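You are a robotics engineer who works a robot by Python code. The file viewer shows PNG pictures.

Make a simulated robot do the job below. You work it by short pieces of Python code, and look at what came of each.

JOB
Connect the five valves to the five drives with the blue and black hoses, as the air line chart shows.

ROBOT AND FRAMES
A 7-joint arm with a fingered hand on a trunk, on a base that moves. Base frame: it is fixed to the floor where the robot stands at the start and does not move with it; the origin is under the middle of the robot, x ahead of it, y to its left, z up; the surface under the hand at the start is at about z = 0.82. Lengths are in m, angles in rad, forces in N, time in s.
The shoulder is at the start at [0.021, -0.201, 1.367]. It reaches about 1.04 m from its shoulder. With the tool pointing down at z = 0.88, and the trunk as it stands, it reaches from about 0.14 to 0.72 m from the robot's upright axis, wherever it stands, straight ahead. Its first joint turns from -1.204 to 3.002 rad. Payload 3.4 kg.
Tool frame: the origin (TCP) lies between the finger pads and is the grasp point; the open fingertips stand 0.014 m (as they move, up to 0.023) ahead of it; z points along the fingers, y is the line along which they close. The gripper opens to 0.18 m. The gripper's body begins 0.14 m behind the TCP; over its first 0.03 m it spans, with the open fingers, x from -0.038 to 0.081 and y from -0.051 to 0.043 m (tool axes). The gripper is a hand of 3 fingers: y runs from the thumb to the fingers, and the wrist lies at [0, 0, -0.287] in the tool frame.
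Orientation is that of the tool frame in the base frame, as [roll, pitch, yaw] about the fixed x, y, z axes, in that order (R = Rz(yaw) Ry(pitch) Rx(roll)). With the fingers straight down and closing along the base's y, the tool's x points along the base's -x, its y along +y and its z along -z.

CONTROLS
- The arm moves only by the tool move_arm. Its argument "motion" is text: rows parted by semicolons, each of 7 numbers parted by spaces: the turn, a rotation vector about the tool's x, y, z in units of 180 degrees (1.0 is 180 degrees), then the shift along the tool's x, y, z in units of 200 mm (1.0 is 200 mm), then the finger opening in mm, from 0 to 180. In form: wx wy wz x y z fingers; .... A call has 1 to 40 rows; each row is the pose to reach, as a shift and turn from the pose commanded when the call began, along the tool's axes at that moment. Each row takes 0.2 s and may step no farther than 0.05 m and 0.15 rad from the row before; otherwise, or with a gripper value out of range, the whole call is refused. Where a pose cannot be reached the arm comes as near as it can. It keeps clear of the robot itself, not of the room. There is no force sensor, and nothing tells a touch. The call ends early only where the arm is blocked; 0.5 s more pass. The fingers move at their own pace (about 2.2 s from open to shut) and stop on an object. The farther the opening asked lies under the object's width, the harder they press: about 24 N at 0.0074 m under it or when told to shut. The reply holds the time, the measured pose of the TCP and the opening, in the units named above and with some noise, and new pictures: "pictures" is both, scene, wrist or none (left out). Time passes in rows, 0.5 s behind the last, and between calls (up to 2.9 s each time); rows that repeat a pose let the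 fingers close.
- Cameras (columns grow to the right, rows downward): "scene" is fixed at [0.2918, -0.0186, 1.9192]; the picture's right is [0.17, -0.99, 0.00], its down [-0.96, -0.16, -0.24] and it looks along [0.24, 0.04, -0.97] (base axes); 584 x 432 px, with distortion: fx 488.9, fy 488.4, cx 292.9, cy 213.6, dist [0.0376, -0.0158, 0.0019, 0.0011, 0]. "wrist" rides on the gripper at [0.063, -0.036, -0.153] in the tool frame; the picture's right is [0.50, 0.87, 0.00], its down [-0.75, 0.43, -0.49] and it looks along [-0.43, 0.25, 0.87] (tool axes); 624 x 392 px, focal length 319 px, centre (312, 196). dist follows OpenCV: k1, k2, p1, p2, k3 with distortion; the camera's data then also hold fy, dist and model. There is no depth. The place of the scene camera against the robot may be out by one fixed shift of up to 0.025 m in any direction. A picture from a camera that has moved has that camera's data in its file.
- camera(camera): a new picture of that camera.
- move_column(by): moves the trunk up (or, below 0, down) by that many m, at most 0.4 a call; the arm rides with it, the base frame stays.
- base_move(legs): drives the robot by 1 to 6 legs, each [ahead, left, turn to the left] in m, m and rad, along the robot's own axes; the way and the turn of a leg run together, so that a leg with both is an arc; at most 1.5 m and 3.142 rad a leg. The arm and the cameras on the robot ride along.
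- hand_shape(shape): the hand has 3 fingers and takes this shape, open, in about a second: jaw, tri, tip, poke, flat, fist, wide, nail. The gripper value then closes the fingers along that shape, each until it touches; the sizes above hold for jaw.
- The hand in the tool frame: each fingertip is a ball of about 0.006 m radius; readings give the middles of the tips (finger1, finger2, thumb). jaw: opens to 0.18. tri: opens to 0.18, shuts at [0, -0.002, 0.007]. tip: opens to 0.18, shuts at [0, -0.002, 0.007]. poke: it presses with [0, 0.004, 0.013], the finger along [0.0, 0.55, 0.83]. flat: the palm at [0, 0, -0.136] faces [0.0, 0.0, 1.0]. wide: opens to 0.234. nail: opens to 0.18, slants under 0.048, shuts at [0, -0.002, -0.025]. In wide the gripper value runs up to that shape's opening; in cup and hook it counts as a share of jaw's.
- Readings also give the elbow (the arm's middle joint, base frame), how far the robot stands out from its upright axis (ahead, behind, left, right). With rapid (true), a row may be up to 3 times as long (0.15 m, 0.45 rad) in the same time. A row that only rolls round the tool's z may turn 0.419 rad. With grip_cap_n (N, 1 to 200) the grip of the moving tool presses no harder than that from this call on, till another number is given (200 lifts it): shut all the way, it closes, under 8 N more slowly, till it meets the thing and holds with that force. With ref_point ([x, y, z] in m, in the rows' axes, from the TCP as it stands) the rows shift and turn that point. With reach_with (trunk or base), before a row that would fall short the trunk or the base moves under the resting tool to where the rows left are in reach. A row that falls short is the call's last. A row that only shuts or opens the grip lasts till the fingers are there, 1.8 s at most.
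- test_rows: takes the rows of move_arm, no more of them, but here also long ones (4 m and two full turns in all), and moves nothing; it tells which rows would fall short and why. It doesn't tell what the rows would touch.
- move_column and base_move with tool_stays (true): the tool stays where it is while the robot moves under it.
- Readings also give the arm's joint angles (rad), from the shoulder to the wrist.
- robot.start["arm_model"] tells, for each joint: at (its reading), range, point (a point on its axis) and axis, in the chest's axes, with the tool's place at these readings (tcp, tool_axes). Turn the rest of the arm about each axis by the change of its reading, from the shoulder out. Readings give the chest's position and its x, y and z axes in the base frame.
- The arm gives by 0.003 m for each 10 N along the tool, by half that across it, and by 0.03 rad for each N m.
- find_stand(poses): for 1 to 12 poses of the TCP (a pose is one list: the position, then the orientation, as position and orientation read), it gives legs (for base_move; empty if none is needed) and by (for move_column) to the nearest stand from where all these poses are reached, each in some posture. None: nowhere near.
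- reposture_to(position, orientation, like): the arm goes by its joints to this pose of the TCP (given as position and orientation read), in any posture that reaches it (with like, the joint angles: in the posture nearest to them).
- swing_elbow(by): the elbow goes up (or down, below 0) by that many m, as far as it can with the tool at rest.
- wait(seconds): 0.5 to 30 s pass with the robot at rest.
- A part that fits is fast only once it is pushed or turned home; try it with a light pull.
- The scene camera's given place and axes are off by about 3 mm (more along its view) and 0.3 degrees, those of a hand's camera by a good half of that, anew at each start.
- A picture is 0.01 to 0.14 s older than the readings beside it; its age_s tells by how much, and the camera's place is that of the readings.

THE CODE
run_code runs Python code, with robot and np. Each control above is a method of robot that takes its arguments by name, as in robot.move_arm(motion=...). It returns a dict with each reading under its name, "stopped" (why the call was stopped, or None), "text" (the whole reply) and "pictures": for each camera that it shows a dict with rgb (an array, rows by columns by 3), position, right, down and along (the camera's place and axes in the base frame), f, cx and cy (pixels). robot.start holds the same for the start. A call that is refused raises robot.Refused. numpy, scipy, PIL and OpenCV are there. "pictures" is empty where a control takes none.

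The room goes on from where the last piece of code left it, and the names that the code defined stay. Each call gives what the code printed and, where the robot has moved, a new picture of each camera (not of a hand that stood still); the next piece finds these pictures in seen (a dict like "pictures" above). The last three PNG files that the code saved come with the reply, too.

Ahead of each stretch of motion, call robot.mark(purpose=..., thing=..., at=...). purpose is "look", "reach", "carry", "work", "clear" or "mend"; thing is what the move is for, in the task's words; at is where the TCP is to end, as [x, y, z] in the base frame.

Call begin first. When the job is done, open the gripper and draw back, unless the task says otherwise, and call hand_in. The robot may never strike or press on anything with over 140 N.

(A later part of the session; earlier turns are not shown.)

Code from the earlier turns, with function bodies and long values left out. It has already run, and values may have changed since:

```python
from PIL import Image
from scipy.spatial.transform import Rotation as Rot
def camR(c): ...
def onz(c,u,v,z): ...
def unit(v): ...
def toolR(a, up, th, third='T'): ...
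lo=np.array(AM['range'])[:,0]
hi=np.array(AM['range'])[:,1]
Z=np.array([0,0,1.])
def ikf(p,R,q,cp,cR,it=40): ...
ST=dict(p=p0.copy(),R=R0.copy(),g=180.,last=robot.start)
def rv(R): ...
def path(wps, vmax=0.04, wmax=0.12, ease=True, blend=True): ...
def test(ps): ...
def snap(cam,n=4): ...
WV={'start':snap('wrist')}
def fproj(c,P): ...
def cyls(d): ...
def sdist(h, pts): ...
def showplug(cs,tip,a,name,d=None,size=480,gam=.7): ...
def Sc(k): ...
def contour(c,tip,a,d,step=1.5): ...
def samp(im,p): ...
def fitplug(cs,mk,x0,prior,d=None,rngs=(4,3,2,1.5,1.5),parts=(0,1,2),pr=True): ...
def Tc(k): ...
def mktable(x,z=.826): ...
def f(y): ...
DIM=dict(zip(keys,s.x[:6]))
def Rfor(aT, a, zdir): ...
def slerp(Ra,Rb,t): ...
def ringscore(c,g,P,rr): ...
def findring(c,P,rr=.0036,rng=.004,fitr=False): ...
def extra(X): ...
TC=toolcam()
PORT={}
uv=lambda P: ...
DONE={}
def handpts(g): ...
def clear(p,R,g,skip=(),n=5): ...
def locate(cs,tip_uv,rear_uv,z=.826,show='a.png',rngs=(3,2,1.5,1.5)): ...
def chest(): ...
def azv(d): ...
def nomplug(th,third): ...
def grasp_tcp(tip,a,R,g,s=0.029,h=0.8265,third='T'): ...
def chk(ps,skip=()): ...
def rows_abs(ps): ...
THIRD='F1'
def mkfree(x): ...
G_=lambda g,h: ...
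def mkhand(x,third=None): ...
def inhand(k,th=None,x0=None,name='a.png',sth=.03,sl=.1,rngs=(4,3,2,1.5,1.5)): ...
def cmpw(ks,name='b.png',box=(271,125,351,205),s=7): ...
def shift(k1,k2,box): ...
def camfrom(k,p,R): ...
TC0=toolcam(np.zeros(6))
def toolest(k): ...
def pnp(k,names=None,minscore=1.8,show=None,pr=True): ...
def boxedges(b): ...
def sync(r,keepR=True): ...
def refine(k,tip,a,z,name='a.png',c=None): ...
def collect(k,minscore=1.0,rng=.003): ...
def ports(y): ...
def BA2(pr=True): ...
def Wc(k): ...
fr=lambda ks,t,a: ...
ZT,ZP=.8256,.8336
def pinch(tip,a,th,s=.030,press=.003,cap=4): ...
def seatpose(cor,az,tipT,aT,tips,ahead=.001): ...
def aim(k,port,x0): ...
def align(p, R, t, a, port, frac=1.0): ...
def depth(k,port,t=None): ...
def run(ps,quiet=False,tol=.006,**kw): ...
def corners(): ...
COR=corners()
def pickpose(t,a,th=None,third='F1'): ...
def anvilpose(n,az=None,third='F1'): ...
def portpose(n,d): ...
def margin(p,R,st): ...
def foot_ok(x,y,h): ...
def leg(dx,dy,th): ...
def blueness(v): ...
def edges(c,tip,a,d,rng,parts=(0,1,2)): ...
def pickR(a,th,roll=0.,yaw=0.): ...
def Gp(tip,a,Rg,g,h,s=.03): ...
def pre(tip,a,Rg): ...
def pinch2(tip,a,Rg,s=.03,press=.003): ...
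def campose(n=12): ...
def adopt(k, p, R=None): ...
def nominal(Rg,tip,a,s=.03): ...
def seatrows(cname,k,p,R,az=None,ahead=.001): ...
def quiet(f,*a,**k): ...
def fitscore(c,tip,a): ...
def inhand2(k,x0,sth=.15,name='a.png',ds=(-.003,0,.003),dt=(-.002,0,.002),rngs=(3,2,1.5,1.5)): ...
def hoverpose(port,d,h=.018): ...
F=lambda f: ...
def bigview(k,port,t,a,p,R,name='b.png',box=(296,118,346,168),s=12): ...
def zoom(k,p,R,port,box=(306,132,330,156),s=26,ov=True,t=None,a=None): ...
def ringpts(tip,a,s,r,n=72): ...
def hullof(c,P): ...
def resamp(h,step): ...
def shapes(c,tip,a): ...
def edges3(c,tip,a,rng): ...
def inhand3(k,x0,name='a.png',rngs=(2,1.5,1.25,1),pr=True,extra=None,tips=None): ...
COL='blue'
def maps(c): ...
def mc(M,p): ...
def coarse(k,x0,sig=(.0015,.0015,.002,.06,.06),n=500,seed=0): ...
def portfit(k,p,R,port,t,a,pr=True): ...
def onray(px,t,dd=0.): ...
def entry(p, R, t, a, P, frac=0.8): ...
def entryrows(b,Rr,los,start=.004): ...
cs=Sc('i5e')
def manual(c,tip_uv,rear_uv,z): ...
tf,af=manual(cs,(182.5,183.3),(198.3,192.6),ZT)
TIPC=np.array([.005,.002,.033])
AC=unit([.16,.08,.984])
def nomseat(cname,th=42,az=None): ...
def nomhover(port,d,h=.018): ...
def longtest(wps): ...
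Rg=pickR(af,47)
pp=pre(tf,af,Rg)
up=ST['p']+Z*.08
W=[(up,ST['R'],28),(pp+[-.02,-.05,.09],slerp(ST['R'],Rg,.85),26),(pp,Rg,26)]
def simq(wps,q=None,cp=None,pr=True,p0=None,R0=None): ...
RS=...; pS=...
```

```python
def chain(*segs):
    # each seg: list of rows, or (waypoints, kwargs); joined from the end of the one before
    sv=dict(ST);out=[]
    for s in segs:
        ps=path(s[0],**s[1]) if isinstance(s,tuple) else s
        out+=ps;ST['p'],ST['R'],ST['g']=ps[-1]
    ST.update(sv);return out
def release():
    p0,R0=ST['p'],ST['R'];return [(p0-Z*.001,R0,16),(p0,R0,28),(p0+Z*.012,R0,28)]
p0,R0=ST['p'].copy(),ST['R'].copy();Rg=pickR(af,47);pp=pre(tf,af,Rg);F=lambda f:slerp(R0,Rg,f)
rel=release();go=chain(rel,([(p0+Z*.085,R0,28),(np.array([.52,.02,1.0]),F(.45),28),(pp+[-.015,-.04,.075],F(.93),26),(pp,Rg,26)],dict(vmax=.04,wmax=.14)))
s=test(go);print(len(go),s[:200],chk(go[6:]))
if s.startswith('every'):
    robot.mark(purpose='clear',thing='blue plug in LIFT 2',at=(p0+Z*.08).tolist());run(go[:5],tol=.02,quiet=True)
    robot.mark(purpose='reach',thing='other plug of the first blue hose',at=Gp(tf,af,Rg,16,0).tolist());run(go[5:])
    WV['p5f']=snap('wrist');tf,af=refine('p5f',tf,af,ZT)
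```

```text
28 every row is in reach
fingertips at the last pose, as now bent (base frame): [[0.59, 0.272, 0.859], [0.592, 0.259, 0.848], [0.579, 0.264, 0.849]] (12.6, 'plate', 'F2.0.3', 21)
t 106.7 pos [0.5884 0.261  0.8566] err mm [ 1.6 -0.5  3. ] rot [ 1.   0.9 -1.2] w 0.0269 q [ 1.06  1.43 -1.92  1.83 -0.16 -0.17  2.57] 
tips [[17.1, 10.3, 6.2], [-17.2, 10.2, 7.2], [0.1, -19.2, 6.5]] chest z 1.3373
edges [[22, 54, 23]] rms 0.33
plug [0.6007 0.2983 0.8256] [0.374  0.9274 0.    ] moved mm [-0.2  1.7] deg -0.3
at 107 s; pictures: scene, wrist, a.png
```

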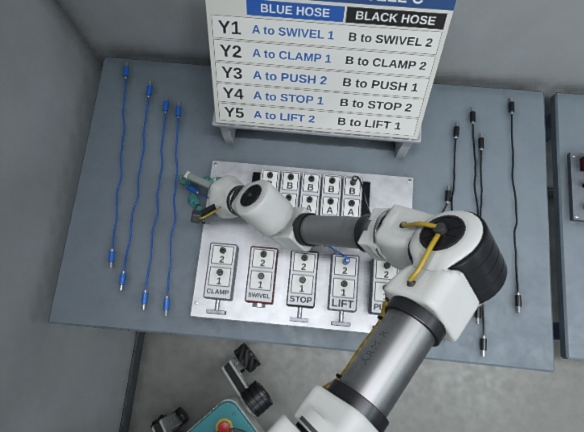

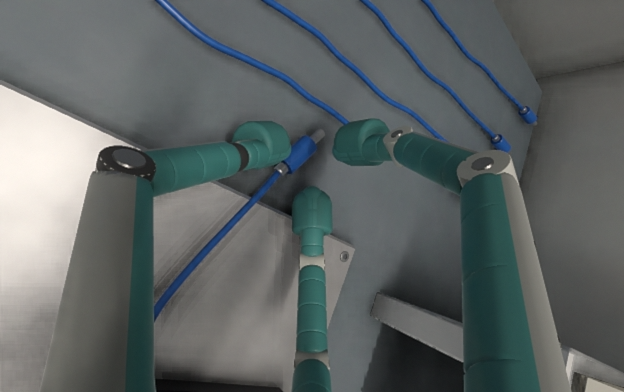

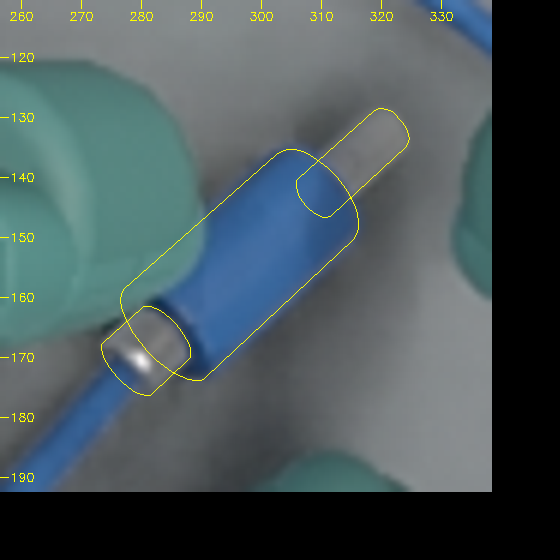

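```python
def readoff(k):
    w=WV[k];Rc=Rot.from_matrix(camR(w).T@camR(TC0)).as_matrix();pc=w['position']-Rc@TC0['position'];return (pc+w['tool'][0])/2-w['cmd'][0]
for k in('a5','c5','h5','h5b','h5c','p5f'): print(k,np.round(readoff(k)*1e3,1))
o=readoff('p5f');adopt('p5f',ST['p']+o*.6+np.array([0,0,.0008]))
tf,af=refine('p5f',tf,af,ZT,c=Wc('p5f'),name=None);Rg=pickR(af,47)
def fitseat(port,az,th=42,ahead=.0095):
    # nominal seat pose over a fitting
    a=azv(az);R=pickR(a,th);return Gp(PORT[port]+a*(.03-ahead)+Z*.0053,a,R,16,0),R
for az in(20,35,50,64):
    pS,RS=fitseat('Y5A',az);print(az,clear(pS-Z*.0065,RS,19,n=4))
pS,RS=fitseat('Y5A',50,47)
pn=pinch2(tf,af,Rg,s=.0305);p0=pn[-1][0]
car=chain(pn,[(p0+Z*h,Rg,11) for h in(.004,.013)],([(p0+[-.003,-.008,.06],Rg,11),(np.array([.555,.17,.945]),slerp(Rg,RS,.3),11),(np.array([.545,0,.95]),slerp(Rg,RS,.8),11),(pS+[-.025,-.0,.04],RS,11),(pS+Z*.012,RS,11)],dict(vmax=.035,wmax=.12)))
print(len(car),test(car),chk(car[8:]),chk(pn[:2]))
```

```text
a5 [-0.6  0.1  1.5]
c5 [-0.9 -0.5  0.5]
h5 [-0.8 -0.4  2.3]
h5b [-1.6 -0.1  1. ]
h5c [-0.5  1.4  1.1]
p5f [ 0.7 -1.4  3.4]
edges [[22, 53, 22]] rms 0.33
plug [0.601  0.2985 0.8256] [0.3731 0.9278 0.    ] moved mm [0.3 0.3] deg 0.1
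20 [(1.1, 'valves', 'T.0.0'), (2.4, 'fY5A', 'T.0.0'), (22.1, 'plugLIFT2', 'T.2.2'), (24.1, 'fY4A', 'T.0.2')]
35 [(1.1, 'valves', 'T.0.0'), (3.5, 'fY5A', 'T.0.0'), (19.3, 'plugLIFT2', 'T.2.0'), (28.7, 'fY4A', 'T.0.0')]
50 [(1.1, 'valves', 'T.0.0'), (4.5, 'fY5A', 'F2.0.0'), (30.3, 'plugLIFT2', 'T.2.0'), (31.1, 'vbase', 'T.0.0')]
64 [(1.1, 'valves', 'T.0.0'), (3.4, 'fY5A', 'F2.0.0'), (30.4, 'fY5B', 'F2.0.0'), (31.1, 'vbase', 'T.0.0')]
23 every row is in reach
fingertips at the last pose, as now bent (base frame): [[0.608, -0.081, 0.913], [0.608, -0.108, 0.893], [0.581, -0.086, 0.893]] (13.9, 'fY5A', 'F2.0.0', 14) (2.0, 'plate', 'F2.0.7', 1)
at 107 s; pictures: scene, wrist
```

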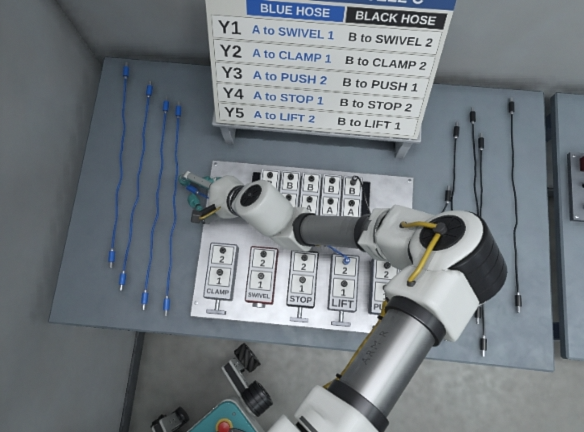

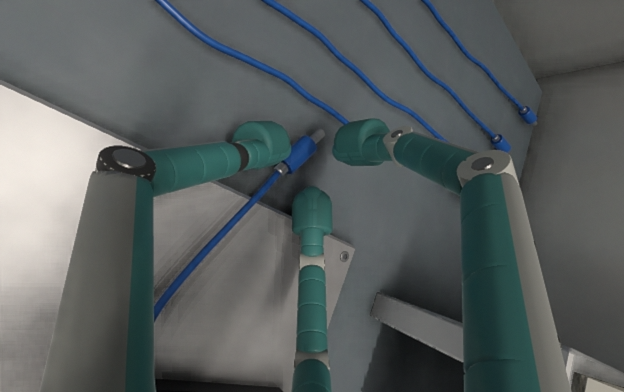

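```python
r=run(pn,grip_cap_n=4);WV['g5f']=snap('wrist',2)
x1=np.r_[-.0045,-.003,.0085,0,np.radians(47)];t_,a_,x_=inhand2('g5f',x1,sth=.08,name=None,ds=(0,),dt=(0,))
if r['width']>.0125 and np.linalg.norm(x_[:3]-x1[:3])<.004:
    robot.mark(purpose='carry',thing='other plug of the first blue hose',at=pS.tolist())
    r=run(car[len(pn):]);WV['a5f']=snap('wrist');tipT,aT,xh=inhand2('a5f',x_,sth=.08);p,R,obs=pnp('a5f',minscore=1.5)
    cmpw(['g5f','a5f'])
else: cmpw(['g5f','g5'])
```

```text
t 108.3 pos [0.5873 0.2719 0.8355] err mm [-2.4  1.3  2.6] rot [6.7 2.6 2.7] w 0.0159 q [ 0.92  1.37 -1.8   1.75 -0.25 -0.15  2.66] 
tips [[6.9, 4.2, 4.9], [-9.6, 7.3, 7.0], [-0.3, -10.8, 6.2]] chest z 1.3385
score 58.0 edges [[0, 40, 29]] rms 0.31
centre [-4.4 -1.6  9.3] tip [13.5  7.  27.5] a [0.6631 0.3191 0.6771] theta 47.3 ball dist [11.8, 10.3, 10.3] s [20.6, 29.1, 29.3] pinch above axis 1.6
t 112.9 pos [ 0.5948 -0.0954  0.9054] err mm [-1.9  0.8 -0.6] rot [ 2.1 -1.1  1.3] w 0.0149 q [ 1.35  2.16 -2.28  1.92  0.13  0.14  2.1 ] 
tips [[8.2, 4.0, 5.3], [-9.3, 6.9, 6.9], [0.0, -12.3, 5.8]] chest z 1.3364
score 52.2 edges [[0, 42, 28]] rms 0.41
centre [-4.  -2.5  9.2] tip [14.1  6.3 27.2] a [0.6715 0.323  0.6669] theta 48.1 ball dist [12.1, 10.8, 10.8] s [19.3, 29.0, 29.7] pinch above axis 1.7
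{'Y3A': (5.0, [0.1, 1.0]), 'Y3B': (2.8, [0.2, 1.1]), 'Y4A': (4.9, [-0.0, 0.8]), 'Y4B': (3.4, [0.2, 0.9])} 
corr [ 0.2 -0.6 -0.4 -0.4  0.1 -0.2] res px [-0.1  0.1 -0.1  0.1  0.1 -0.1 -0.  -0. ] vs cmd [-1.1 -0.1 -1.2] [ 0.9 -0.7  1.2]
at 113 s; pictures: scene, wrist, a.png, b.png
```

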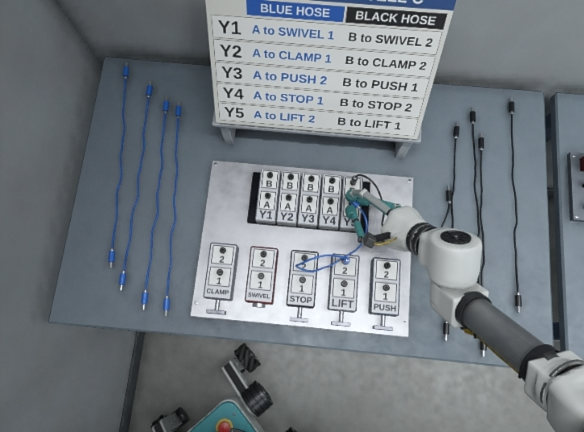

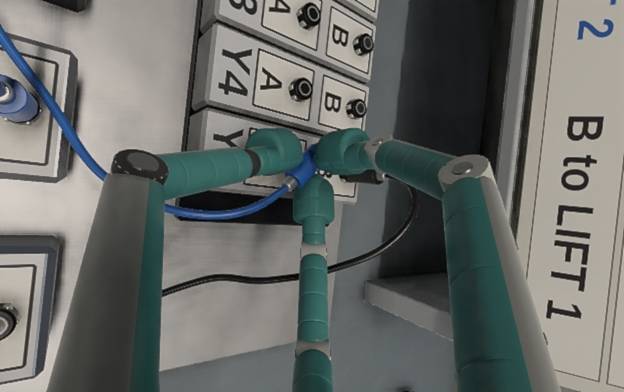

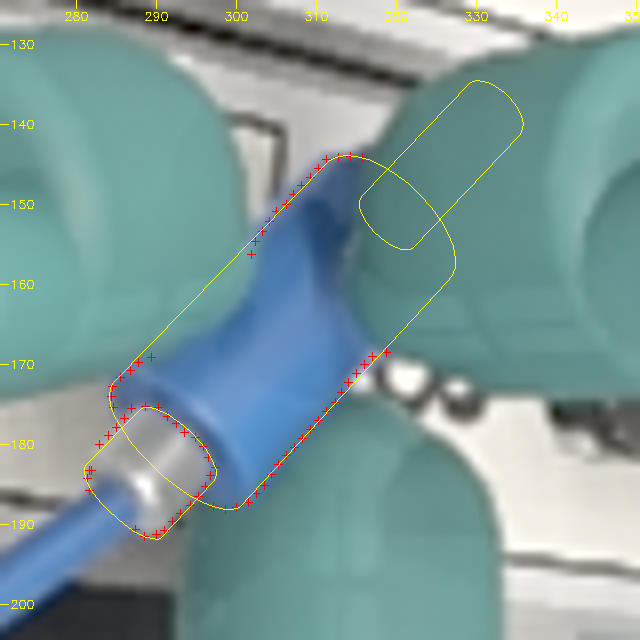

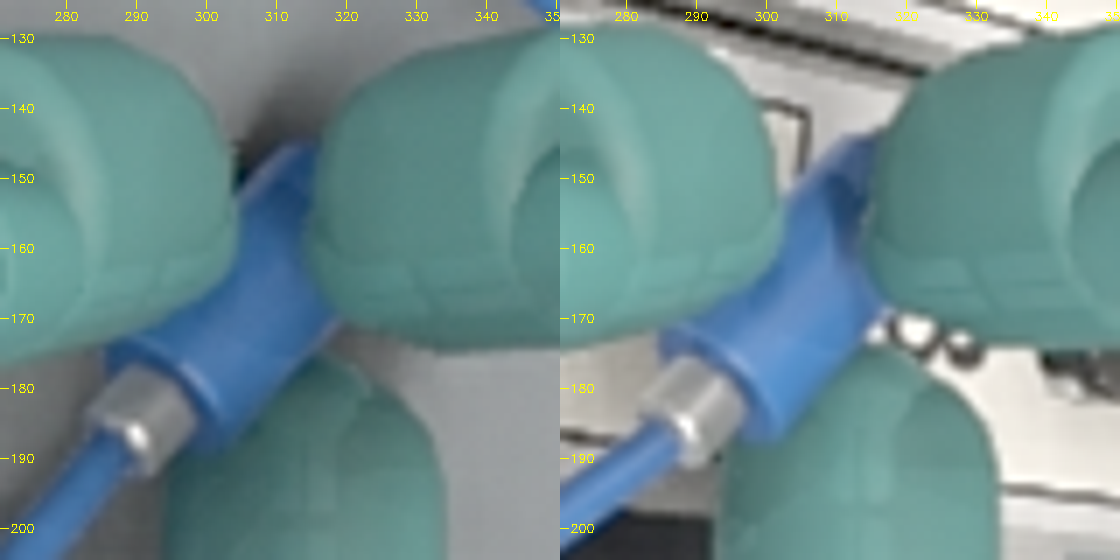

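```python
def seatfit(port,az,p,R,ths=40,sc=.0197,drop=.006,g=18):
    a=azv(az);th=np.arccos(aT[2]);up=th-np.radians(ths);au=a*np.cos(up)+Z*np.sin(up)
    RS=Rfor(aT,au,-Z);s_=.026 if up>0 else .014
    pS=PORT[port]+a*(sc-s_)+Z*.0057-RS@(tipT-aT*s_)
    pS=pS+(ST['p']-p);RS=ST['R']@R.T@RS
    return [((ST['p']+pS)/2*[0,0,1]+pS*[1,1,0],slerp(ST['R'],RS,.7),11),(pS+Z*.0005,RS,11),(pS-Z*.002,RS,11),(pS-Z*drop,RS,g),(pS-Z*drop,RS,g)]
az=np.degrees(np.arctan2(*(R@aT)[1::-1]));print(az)
ps=seatfit('Y5A',az,p,R);print([np.round((q[0]-ST['p'])*1e3,1) for q in ps],np.round(rv(ps[-1][1]@ST['R'].T)*1e3,1),clear(ps[-1][0]+p-ST['p'],*ps[-1][1:],n=3))
robot.mark(purpose='work',thing='seat the blue plug in the fingers',at=ps[-1][0].tolist())
r=run(ps);WV['s5f']=snap('wrist');t_,a_,x_=inhand2('s5f',np.r_[.001,0,.007,0,np.radians(38)]);cmpw(['a5f','s5f','s5']);p,R,obs=pnp('s5f',minscore=1.5)
print('plug axis',R@a_,'s=19.7 point over port',np.round((p+R@(t_-a_*.0197)-PORT['Y5A'])*1e3,1))
```

```text
53.28392944021131
[array([ 0.6, -2.2, -5.7]), array([  0.6,  -2.2, -10.8]), array([  0.6,  -2.2, -13.3]), array([  0.6,  -2.2, -17.3]), array([  0.6,  -2.2, -17.3])] [128.7 -32.3   4.1] [(0.5, 'valves', 'F2.0.0'), (4.5, 'fY5A', 'T.0.0'), (30.5, 'vbase', 'F2.0.0')]
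t 114.6 pos [ 0.5969 -0.0973  0.8879] err mm [-0.3  1.1 -0.8] rot [-0.   2.3 -2.2] w 0.0194 q [ 1.57  2.21 -2.46  1.82  0.17  0.27  2.  ] 
tips [[13.6, 7.8, 7.1], [-13.1, 8.6, 7.3], [0.4, -15.3, 6.6]] chest z 1.3364
score 68.9 edges [[0, 56, 27]] rms 0.51
centre [ 0.3  1.5 15.5] tip [15.3 13.  34.7] a [0.5579 0.4263 0.7121] theta 44.4 ball dist [16.4, 13.8, 13.4] s [22.8, 37.2, 40.4] pinch above axis 0.1
{'Y3A': (4.5, [1.2, 1.4]), 'Y3B': (2.3, [1.6, 1.6]), 'Y4A': (4.8, [1.3, 1.0]), 'Y4B': (3.1, [1.6, 1.2])} 
corr [-0.5 -0.4 -1.  -0.3  0.3 -0.3] res px [ 0.  -0.  -0.   0.1 -0.1 -0.1 -0.   0.1] vs cmd [-1.1  0.2 -1.2] [-0.2  2.7 -2.8]
plug axis [0.7076 0.7036 0.0658] s=19.7 point over port [7.1 5.3 0.2]
at 115 s; pictures: scene, wrist, a.png, b.png
```

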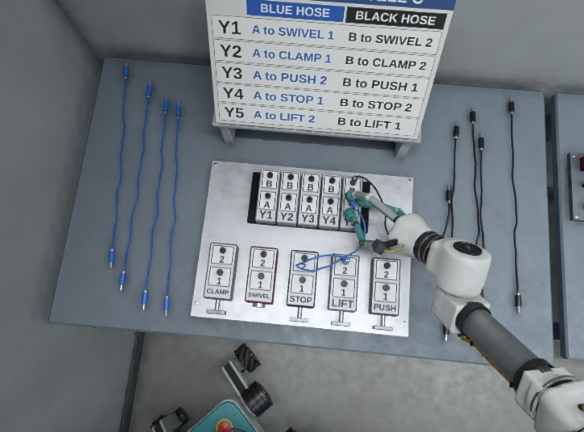

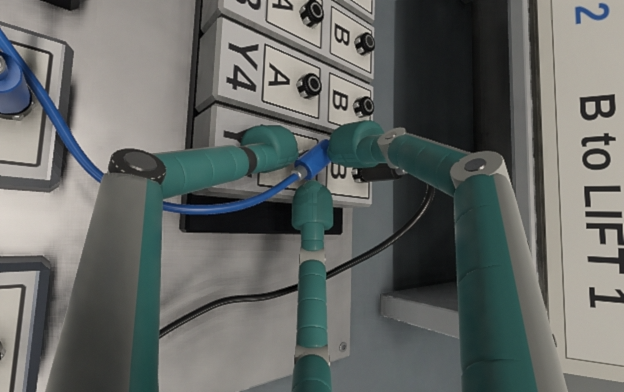

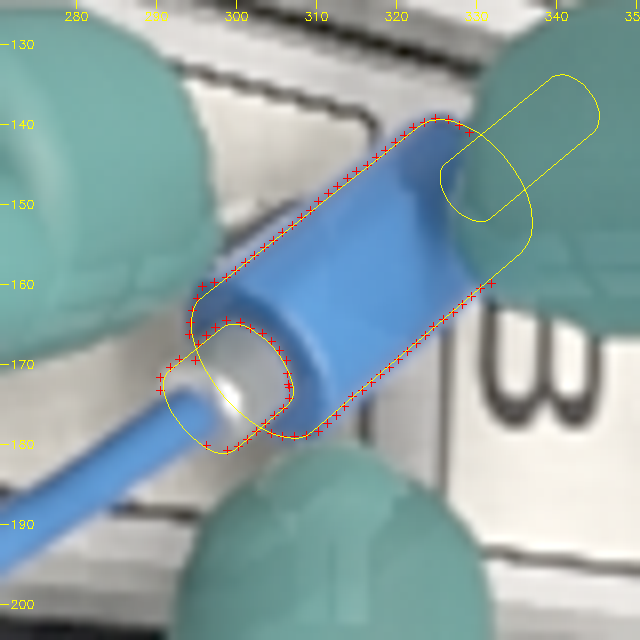

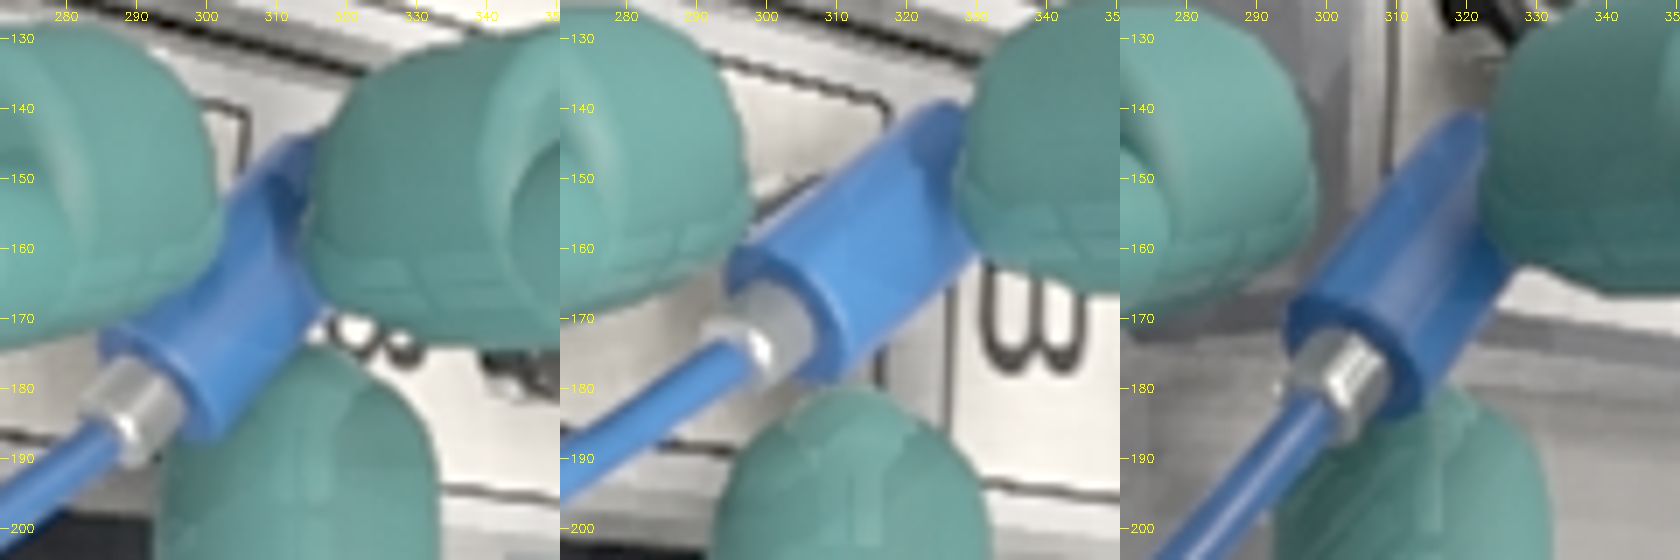

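```python
def onsupport(k,p,R,P,t0,a0,name='a.png',z=None):
    c=camfrom(k,p,R);tip=p+R@t0;a=R@a0;zc=(P[2] if z is None else z)+.0057
    m=tip-a*.025;o=c['position'];m=o+(m-o)*(zc-o[2])/(m[2]-o[2]);x0=np.r_[m[:2],np.arctan2(a[1],a[0]),zc,0]
    x,E=fitplug([c],mkfree,x0,lambda x:np.array([(x[3]-zc)/.0002,x[4]/.05]),rngs=(3,2,1.5,1.5));tip,a=mkfree(x)
    tp=p+WV[k]['tips']@R.T;l=unit(np.cross(Z,a));n=np.cross(a,l)
    print('az',np.degrees(x[2]).round(1),'pitch',np.degrees(x[4]).round(1),'support at s,left',np.round([(tip-P)@a*1e3,(P-tip)@l*1e3],1),'balls s,left,up',[np.round([(tip-q)@a*1e3,(q-tip)@l*1e3,(q-tip)@n*1e3],1).tolist() for q in tp])
    if name: showplug([c],tip,a,name,size=560)
    return tip,a
tw,aw=onsupport('s5f',p,R,PORT['Y5A'],t_,a_)
p_,R_,_=pnp('s5',minscore=1.3);t_s,a_s,_=quiet(inhand2,'s5',np.r_[.001,0,.007,0,np.radians(38)],name=None);onsupport('s5',p_,R_,COR['CLAMPFL'][0],t_s,a_s,name='b.png')
```

```text
edges [[0, 57, 27]] rms 0.28
az 43.2 pitch 0.7 support at s,left [24.  -0.5] balls s,left,up [[19.2, -1.1, 10.7], [32.2, -15.8, -7.4], [36.3, 11.3, -5.5]]
{'CLAMP2': (3.1, [1.0, 2.1])} 
corr [-0.3 -1.6  0.8 -0.1  0.1  0. ] res px [ 0.1 -0.1] vs cmd [-0.8 -1.   2.8] [-2.2  3.3  3.2]
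edges [[0, 55, 30]] rms 0.31
az -129.0 pitch -7.1 support at s,left [30.2  1.2] balls s,left,up [[20.2, 0.8, 11.5], [33.2, -12.1, -5.7], [31.5, 13.2, -5.6]]
at 115 s; pictures: a.png, b.png
```

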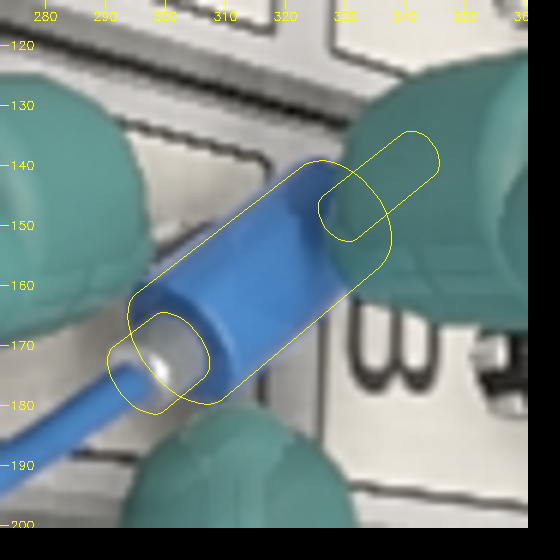

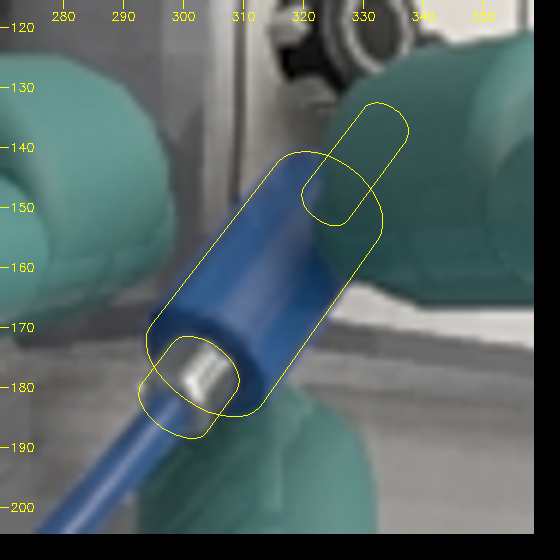

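```python
p0=ST['p'].copy();R0=ST['R'].copy();l=np.cross(Z,aw);p1=p0+Z*.0013+aw*.002+l*.0015
ps=[(p0+Z*.0015,R0,18),(p1,R0,18),(p1,R0,11),(p1+Z*.001,R0,0),(p1+Z*.004,R0,0),(p1+Z*.012,R0,0),(p1+Z*.025,R0,0)]
r=run(ps,grip_cap_n=12);WV['c5f']=snap('wrist')
_coarse_old=coarse
def coarse(k,x0,sig=(.0015,.0015,.002,.07,.08),n=500,seed=0):
    c=Tc(k);B,T,L=maps(c);tp=WV[k]['tips'];rs=np.random.RandomState(seed);cy=cyls(DIM)[1]
    from scipy.ndimage import label
    lab,_=label(B[130:172,285:340]>.6);j=np.bincount(lab[20:40,15:40].ravel());j[0]=0;vv,uu=np.nonzero(lab==j.argmax());Q=np.c_[uu+285,vv+130].astype(float)[::3]
    def sc(x):
        tip,a=mkhand(x);rear=ringpts(tip,a,cy[1],cy[2],24);h=hullof(c,np.r_[ringpts(tip,a,cy[0],cy[2],24),rear]);p,nn=resamp(h,2.)
        s=((mc(B,p-1.3*nn)-mc(B,p+1.3*nn))*(1-mc(T,p-1.3*nn))).sum()
        if COL=='blue': s-=.3*np.clip(sdist(h,Q)-.7,0,2).sum()
        p,nn=resamp(hullof(c,rear),2.);m=nn[:,1]<-.45;d=(mc(L,p[m]-.9*nn[m])-mc(L,p[m]+.9*nn[m]));s+=min(abs(np.clip(d,-1.2,1.2).sum()),12)
        ds=np.array([np.linalg.norm(np.cross(t-tip,a)) for t in tp]);return s-.5*(((ds-ds.mean())/.0007)**2).sum()
    mu=np.array(x0,float);C=np.diag(np.array(sig)**2)
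    for it in range(6):
        X=rs.multivariate_normal(mu,C,n if it==0 else n//4);S=np.array([sc(x) for x in X]);e=X[np.argsort(-S)[:max(14,len(X)//14)]];mu=e.mean(0);C=np.cov(e.T)*1.5+np.diag((np.array(sig)*.04)**2)
    return mu,sc(mu)
XH=np.r_[.001,.0005,.0065,0,np.radians(14)]
def held(k,x0=None,name='a.png'):
    x1,s=max((coarse(k,XH if x0 is None else x0,seed=i) for i in range(2)),key=lambda e:e[1]);t,a,x,im=inhand3(k,x1,name=name,rngs=(1.25,1,1));print('score',round(s,1),'tip px',fproj(TC,t)[0].round(1));return t,a,x,im
tipT,aT,xh,im=held('c5f')
```

```text
t 116.8 pos [ 0.5966 -0.0953  0.915 ] err mm [-1.1  0.6 -0. ] rot [-2.   3.1 -4.5] w 0.0142 q [ 1.48  2.22 -2.36  1.87  0.17  0.26  2.04] 
tips [[8.4, 4.2, 6.0], [-8.6, 5.7, 5.3], [-0.2, -9.8, 5.7]] chest z 1.3364
c5f n [0, 30, 27, 16] res [0.16, -0.26, 0.0] rms 0.54 tip [ 9.4  9.3 33.5] a [0.339 0.306 0.89 ] th 26.6 ball [9.4, 9.4, 9.3] s [26.3, 32.2, 33.8]
score 32.5 tip px [331.8 143.5]
at 117 s; pictures: scene, wrist, a.png
```

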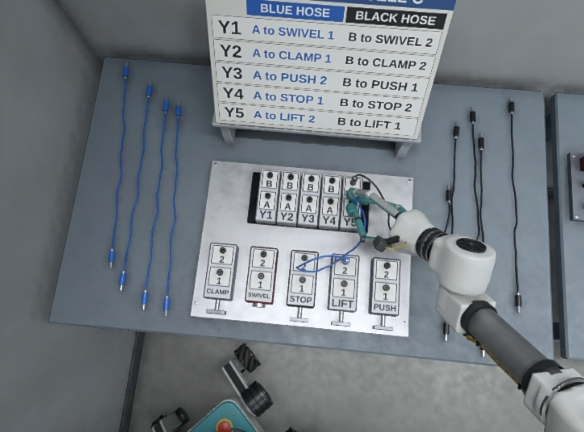

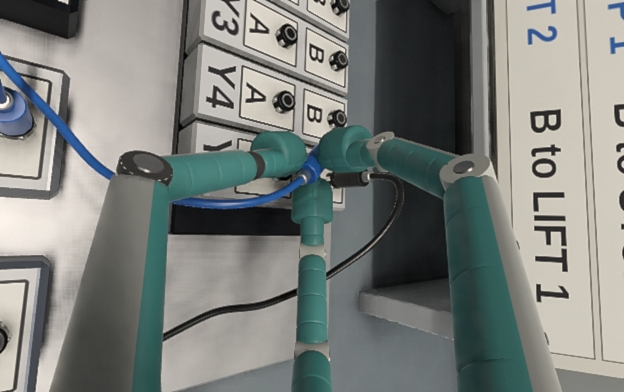

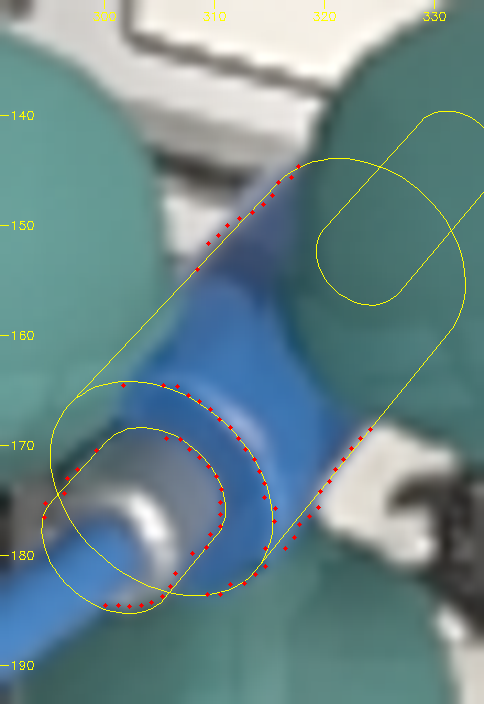

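```python
tN,aN=mkhand(np.r_[.001,.0005,.0075,.03,np.radians(14)])
def hoverN(port,F1,h=.014,t=None,a=None):
    a=aN if a is None else a;t=tN if t is None else t
    R=toolR(-Z,azv(F1),1e-4,THIRD);R=Rot.from_rotvec(np.cross(R@a,-Z)/np.linalg.norm(np.cross(R@a,-Z))*np.arccos(-(R@a)[2])).as_matrix()@R
    return PORT[port]+Z*h-R@t,R
ph,Ri=hoverN('Y5A',64);print(clear(ph-Z*.03,Ri,8,skip=('fY5A','valves'),n=3))
ps=path([((ST['p']+ph)/2+Z*.012,slerp(ST['R'],Ri,.5),0),(ph,Ri,0)],vmax=.03,wmax=.12);s=test(ps);print(len(ps),s[:100],chk(ps))
if s.startswith('every'):
    robot.mark(purpose='carry',thing='other plug of the first blue hose',at=ph.tolist())
    r=run(ps,grip_cap_n=24);WV['h5f']=snap('wrist',6);t,a,x,im=held('h5f');p,R,obs=pnp('h5f',minscore=1.5);P=portfit('h5f',p,R,'Y5A',t,a);print('tip-port',np.round((p+R@t-P)*1e3,1),R@a)
```

```text
[(20.5, 'fY4A', 'F1.0.5'), (23.2, 'plugY5B', 'F2.0.8'), (28.0, 'fY4B', 'F1.1.0')]
12 every row is in reach
fingertips at the last pose, as now bent (base frame): [[0.606, -0.08, 0.918], (25.1, 'fY5A', 'F2.0.0', 0)
t 119.9 pos [ 0.6034 -0.0855  0.9261] err mm [ 0.3  3.1 -0.9] rot [-2.5  2.  -0.8] w 0.0141 q [-0.83  2.48 -0.8   1.66  0.05  0.59  2.91] 
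tips [[7.8, 2.1, 5.4], [-8.6, 7.7, 5.2], [0.1, -8.0, 4.8]] chest z 1.337
h5f n [0, 22, 19, 13] res [0.05, -0.24, 0.02] rms 0.61 tip [ 2.6  4.3 36. ] a [0.143 0.106 0.984] th 10.2 ball [9.6, 9.5, 9.1] s [29.5, 31.5, 32.3]
score 28.1 tip px [319.1 147.2]
{'Y3B': (5.8, [0.8, 0.2]), 'Y4A': (3.7, [0.5, -0.0]), 'Y4B': (4.7, [0.7, -0.0]), 'PUSH1': (2.6, [0.3, -0.3]), 'PUSH2': (2.3, [0.2, -0.5])} 
corr [-0.5 -0.1 -0.5 -0.2  0.4 -0.2] res px [-0.2 -0.   0.2  0.1  0.  -0.1 -0.1 -0.1  0.1 -0. ] vs cmd [-0.6  1.  -0.7] [-2.2  2.3 -1.5]
ring points 0
tip-port [-0.8 -3.1 11.8] [-0.0401 -0.0574 -0.9975]
at 120 s; pictures: scene, wrist, a.png
```

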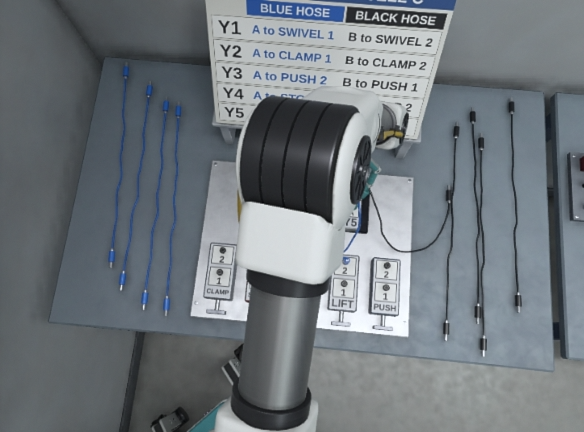

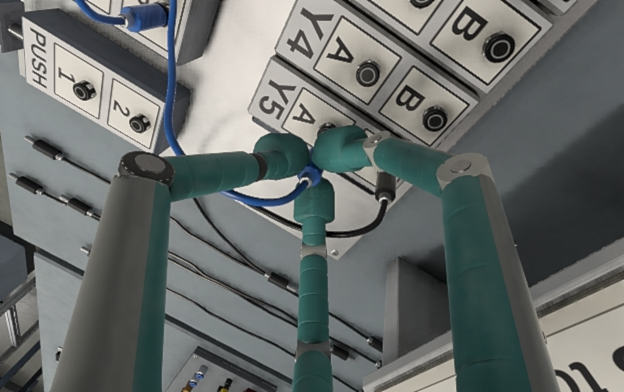

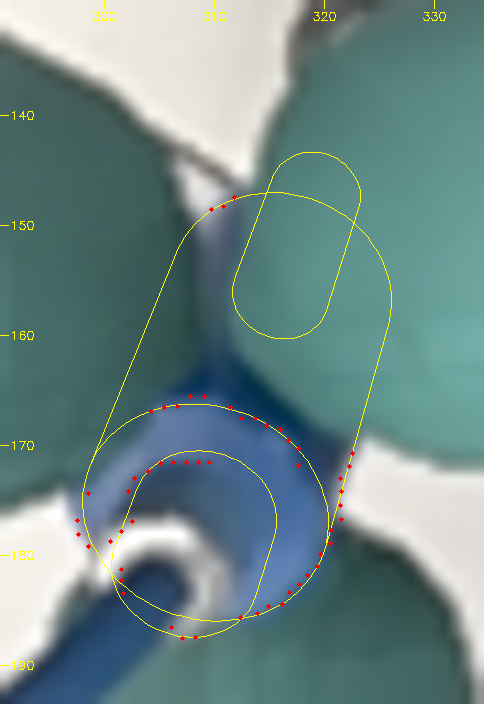

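```python
b,Rr,los=entry(p,R,t,a,P,frac=.7)
r=run([((ST['p']+b+Z*.011)/2,slerp(ST['R'],Rr,.5),0),(b+Z*.010,Rr,0)],grip_cap_n=8);WV['h5g']=snap('wrist',6);t,a,x,im=held('h5g',x);p,R,obs=pnp('h5g',minscore=1.5);P=portfit('h5g',p,R,'Y5A',t,a);print('tip-port',np.round((p+R@t-P)*1e3,1),R@a)
cmpw(['h5f','h5g'],box=(291,126,339,194),s=10)
```

```text
t 121.5 pos [ 0.602  -0.0849  0.9246] err mm [-1.   2.1 -0.7] rot [-1.4  3.9 -1.4] w 0.0107 q [-0.78  2.45 -0.81  1.69  0.04  0.55  2.89] 
tips [[9.2, 3.2, 5.4], [-9.2, 5.9, 8.0], [-0.4, -10.0, 6.0]] chest z 1.337
h5g n [0, 28, 20, 16] res [-0.06, -0.15, -0.02] rms 0.58 tip [ 6.6  6.5 35.2] a [0.242 0.2   0.949] th 18.1 ball [10.2, 10.2, 10.2] s [28.3, 29.8, 32.7]
score 31.6 tip px [325.4 144. ]
{'Y3B': (5.8, [0.9, 0.9]), 'Y4A': (4.1, [0.6, 0.7]), 'Y4B': (4.5, [0.9, 0.7]), 'PUSH1': (2.3, [0.9, 0.8]), 'PUSH2': (2.3, [0.8, 0.7])} 
corr [-0.7 -0.8 -0.2 -0.7  0.8 -0.3] res px [-0.3  0.   0.2  0.1  0.1 -0.1 -0.1 -0.  -0.  -0. ] vs cmd [-1.5  0.4 -1. ] [-2.5  3.9 -2. ]
ring points 0
tip-port [1.  3.5 9.6] [ 0.0757  0.0911 -0.993 ]
at 122 s; pictures: scene, wrist, a.png, b.png
```

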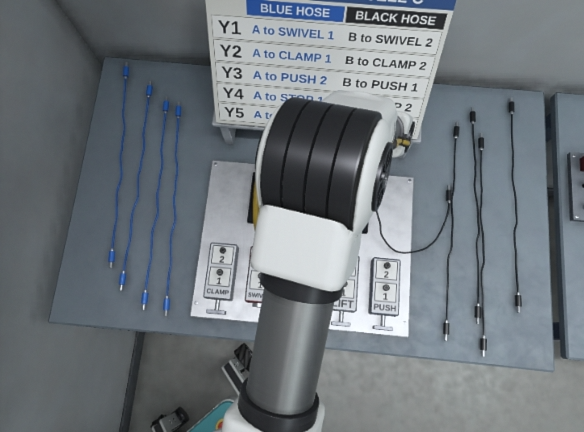

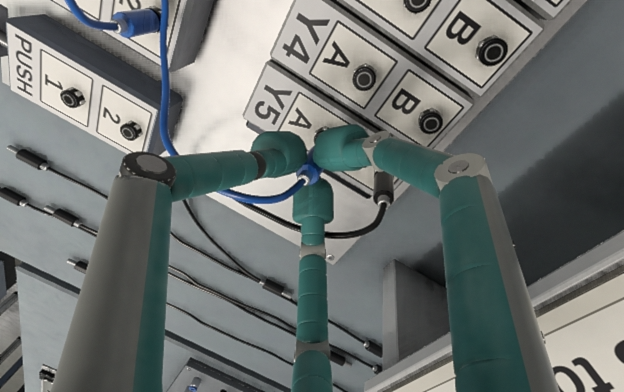

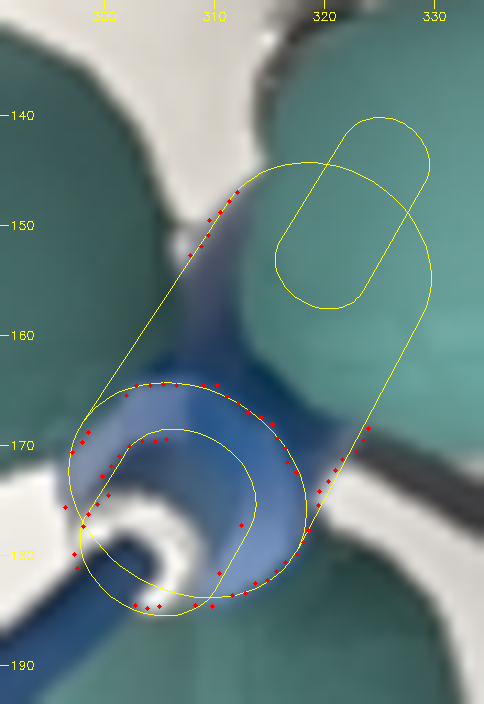

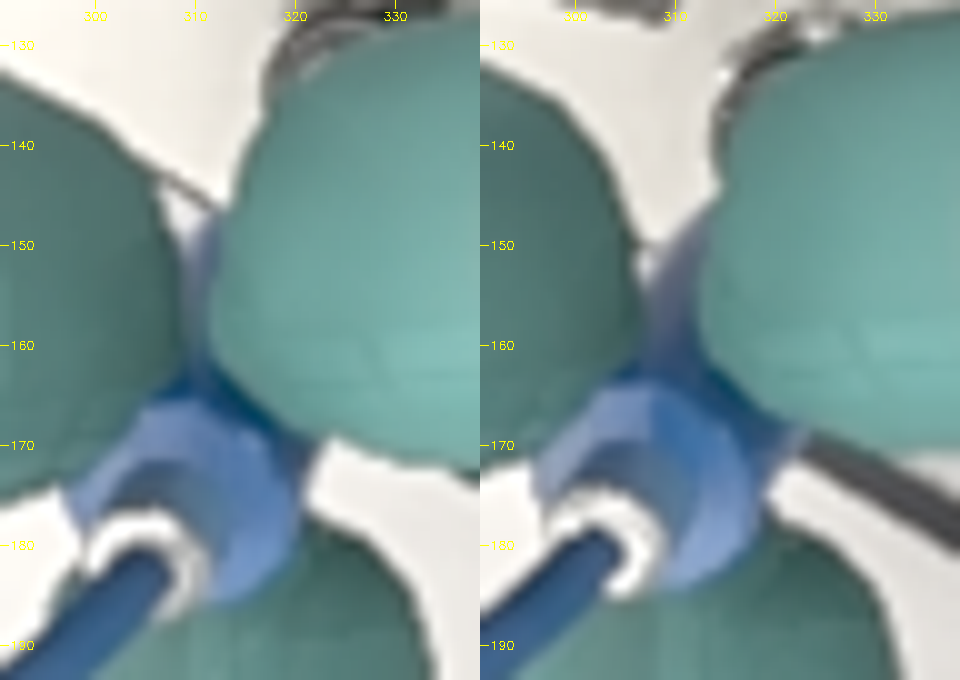

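```python
t_old=onray((325.5,146),t);a_old=a.copy();e=azv(22);off=ST['p']-p;R0=ST['R'].copy()
T=lambda d,h:PORT['Y5A']+e*d+Z*h-R@t_old+off
t_new=t_old-R.T@e*.0068;piv=t_old-a_old*.030;a_new=unit(t_new-piv);t_new=piv+a_new*.030;print(fproj(TC,t_new),a_new)
ph,Ri=hoverN('Y5A',74,.009,t_new,a_new);ph=ph+off
ps=[(T(-.009,.008),R0,0),(T(-.0125,.002),R0,0),(T(-.0125,-.004),R0,0),(T(-.008,-.004),R0,0),(T(-.004,-.004),R0,0),(T(-.0005,-.004),R0,0),(T(-.0005,-.004),R0,0),(T(-.004,-.001),R0,0),(T(-.003,.007),R0,0)]
ps=chain(ps,([(ph,Ri,0)],dict(vmax=.01,wmax=.1)));s=test(ps);print(len(ps),s[:150],chk(ps,skip=('fY5A',)))
if s.startswith('every'):
    robot.mark(purpose='mend',thing='straighten the blue plug in the fingers',at=ph.tolist())
    r=run(ps,grip_cap_n=12);WV['h5h']=snap('wrist',6);t,a,x,im=held('h5h',np.r_[.001,.0005,.008,0,.12]);p,R,obs=pnp('h5h',minscore=1.5);P=portfit('h5h',p,R,'Y5A',t,a);print('tip-port',np.round((p+R@t-P)*1e3,1),R@a)
    Image.fromarray(np.hstack([zoom('h5h',p,R,'Y5A',box=(303,128,329,154),s=22,ov=False),zoom('h5h',p,R,'Y5A',box=(303,128,329,154),s=22,t=t,a=a)])).save('b.png')
```

```text
[[314.9725 143.1953]] [ 0.1743 -0.013   0.9846]
13 every row is in reach
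fingertips at the last pose, as now bent (base frame): [[0.603, -0.078, 0.916], [0.61, -0.095, 0.918], [0.592, -0.09, 0.917]] (27.2, 'valves', 'F1.0.0', 2)
t 124.7 pos [ 0.6019 -0.0863  0.9239] err mm [-0.3  0.8 -0.4] rot [-1.6  3.2  3.4] w 0.0096 q [-0.68  2.44 -0.84  1.84 -0.06  0.28  2.79] 
tips [[9.1, 1.3, 6.2], [-7.0, 7.6, 7.3], [-0.3, -8.3, 6.0]] chest z 1.337
h5h n [0, 25, 31, 14] res [0.07, -0.31, 0.08] rms 0.61 tip [ 4.9  2.  35.4] a [0.18  0.037 0.983] th 10.1 ball [9.4, 9.4, 9.2] s [28.0, 29.6, 30.2]
score 28.3 tip px [317.9 142.7]
{'Y3A': (6.0, [0.7, 1.2]), 'Y3B': (5.2, [1.0, 1.2]), 'Y4A': (5.3, [0.7, 1.0]), 'Y4B': (3.9, [1.0, 1.0]), 'PUSH1': (4.1, [0.9, 0.5]), 'PUSH2': (2.3, [0.8, 0.5])} 
corr [-0.8 -1.1 -0.4 -0.4  0.5 -1.8] res px [-0.2  0.2 -0.2 -0.2  0.2  0.2  0.1 -0.1 -0.2 -0.2  0.1 -0.1] vs cmd [-1.8 -0.6 -0.4] [-2.   3.3  1.6]
ring points 4
tip-port [0.5 0.6 9.8] [ 0.0435  0.0162 -0.9989]
at 125 s; pictures: scene, wrist, a.png, b.png
```

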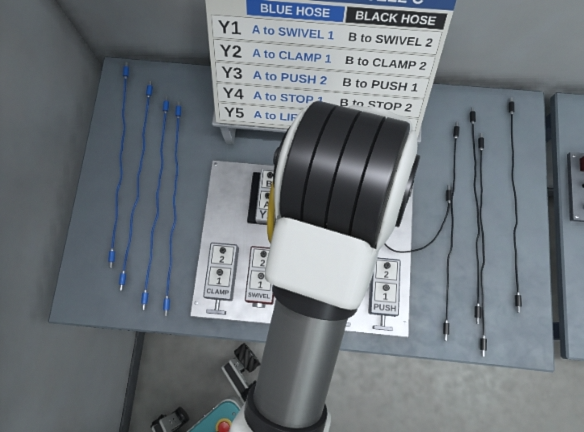

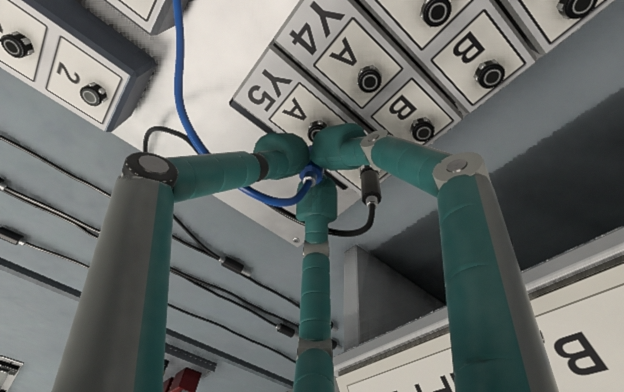

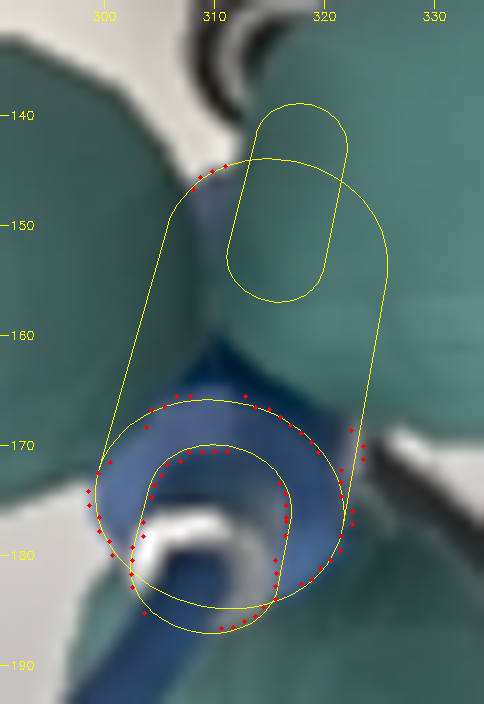

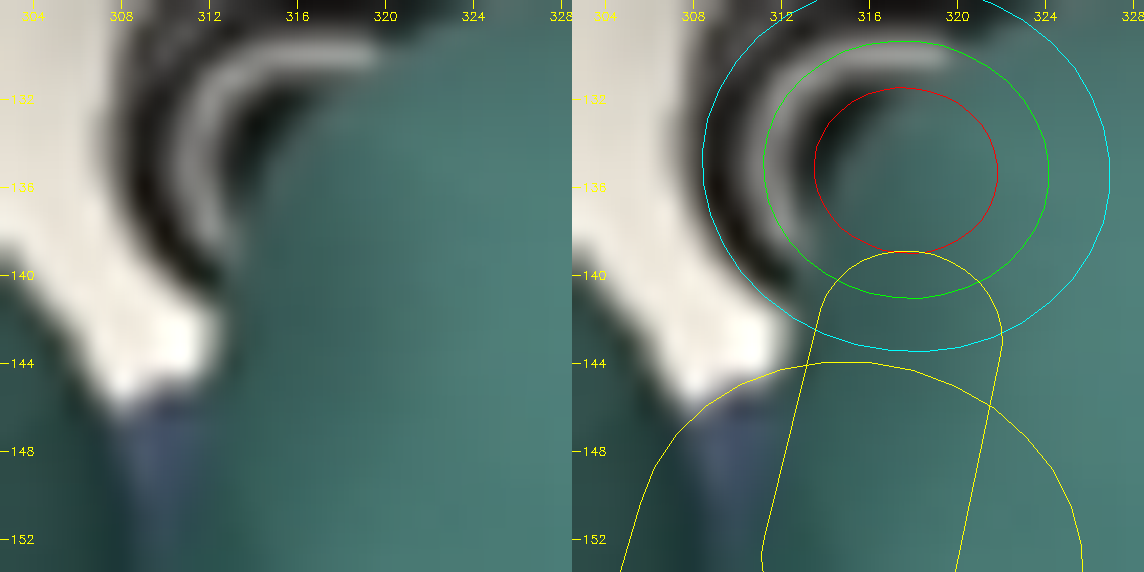

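```python
P=PORT['Y5A'];b,Rr,los=entry(p,R,onray(fproj(TC,t)[0],t,-.001),a,P,frac=.5)
r=run([((ST['p']+b-los*.006)/2,slerp(ST['R'],Rr,.5),0),(b-los*.006,Rr,0)],grip_cap_n=4);WV['h5i']=snap('wrist',8);t,a,x,im=held('h5i',x);p,R,obs=pnp('h5i',minscore=1.5);P=portfit('h5i',p,R,'Y5A',t,a);print('tip-port',np.round((p+R@t-P)*1e3,1),R@a,fproj(camfrom('h5i',p,R),P))
Image.fromarray(np.hstack([zoom('h5i',p,R,'Y5A',box=(303,130,329,156),s=22,ov=False),zoom('h5i',p,R,'Y5A',box=(303,130,329,156),s=22,t=t,a=a)])).save('b.png')
```

```text
t 125.8 pos [ 0.6005 -0.0843  0.9183] err mm [-0.4  0.8 -1.4] rot [ 1.9 -0.2  2. ] w 0.0082 q [-0.71  2.44 -0.83  1.82 -0.05  0.31  2.79] 
tips [[9.2, 2.4, 7.3], [-9.2, 7.3, 7.9], [-0.4, -9.0, 6.5]] chest z 1.337
h5i n [0, 27, 30, 15] res [0.18, -0.44, 0.19] rms 0.68 tip [ 4.8  4.2 37.1] a [0.195 0.114 0.974] th 13.0 ball [10.3, 10.3, 9.7] s [28.3, 30.8, 32.3]
score 31.5 tip px [320.8 143.6]
{'Y2B': (5.9, [1.0, 0.9]), 'Y3A': (6.0, [0.7, 0.8]), 'Y3B': (5.5, [0.9, 0.7]), 'Y4A': (5.1, [0.6, 0.5]), 'Y4B': (3.0, [0.9, 0.5]), 'PUSH1': (3.8, [0.9, 0.6]), 'PUSH2': (2.3, [0.7, 0.5])} 
corr [-0.7 -0.6 -0.3 -1.2  1.1 -0.6] res px [-0.2 -0.1 -0.1  0.3  0.  -0.   0.3  0.1  0.2 -0.1 -0.2 -0.1  0.1 -0. ] vs cmd [-0.9 -1.  -0.6] [1.1 1.9 0.1]
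ring points 2
tip-port [1.5 2.2 3.3] [ 0.0942  0.0451 -0.9945] [[317.0597 141.724 ]]
at 126 s; pictures: scene, wrist, a.png, b.png
```

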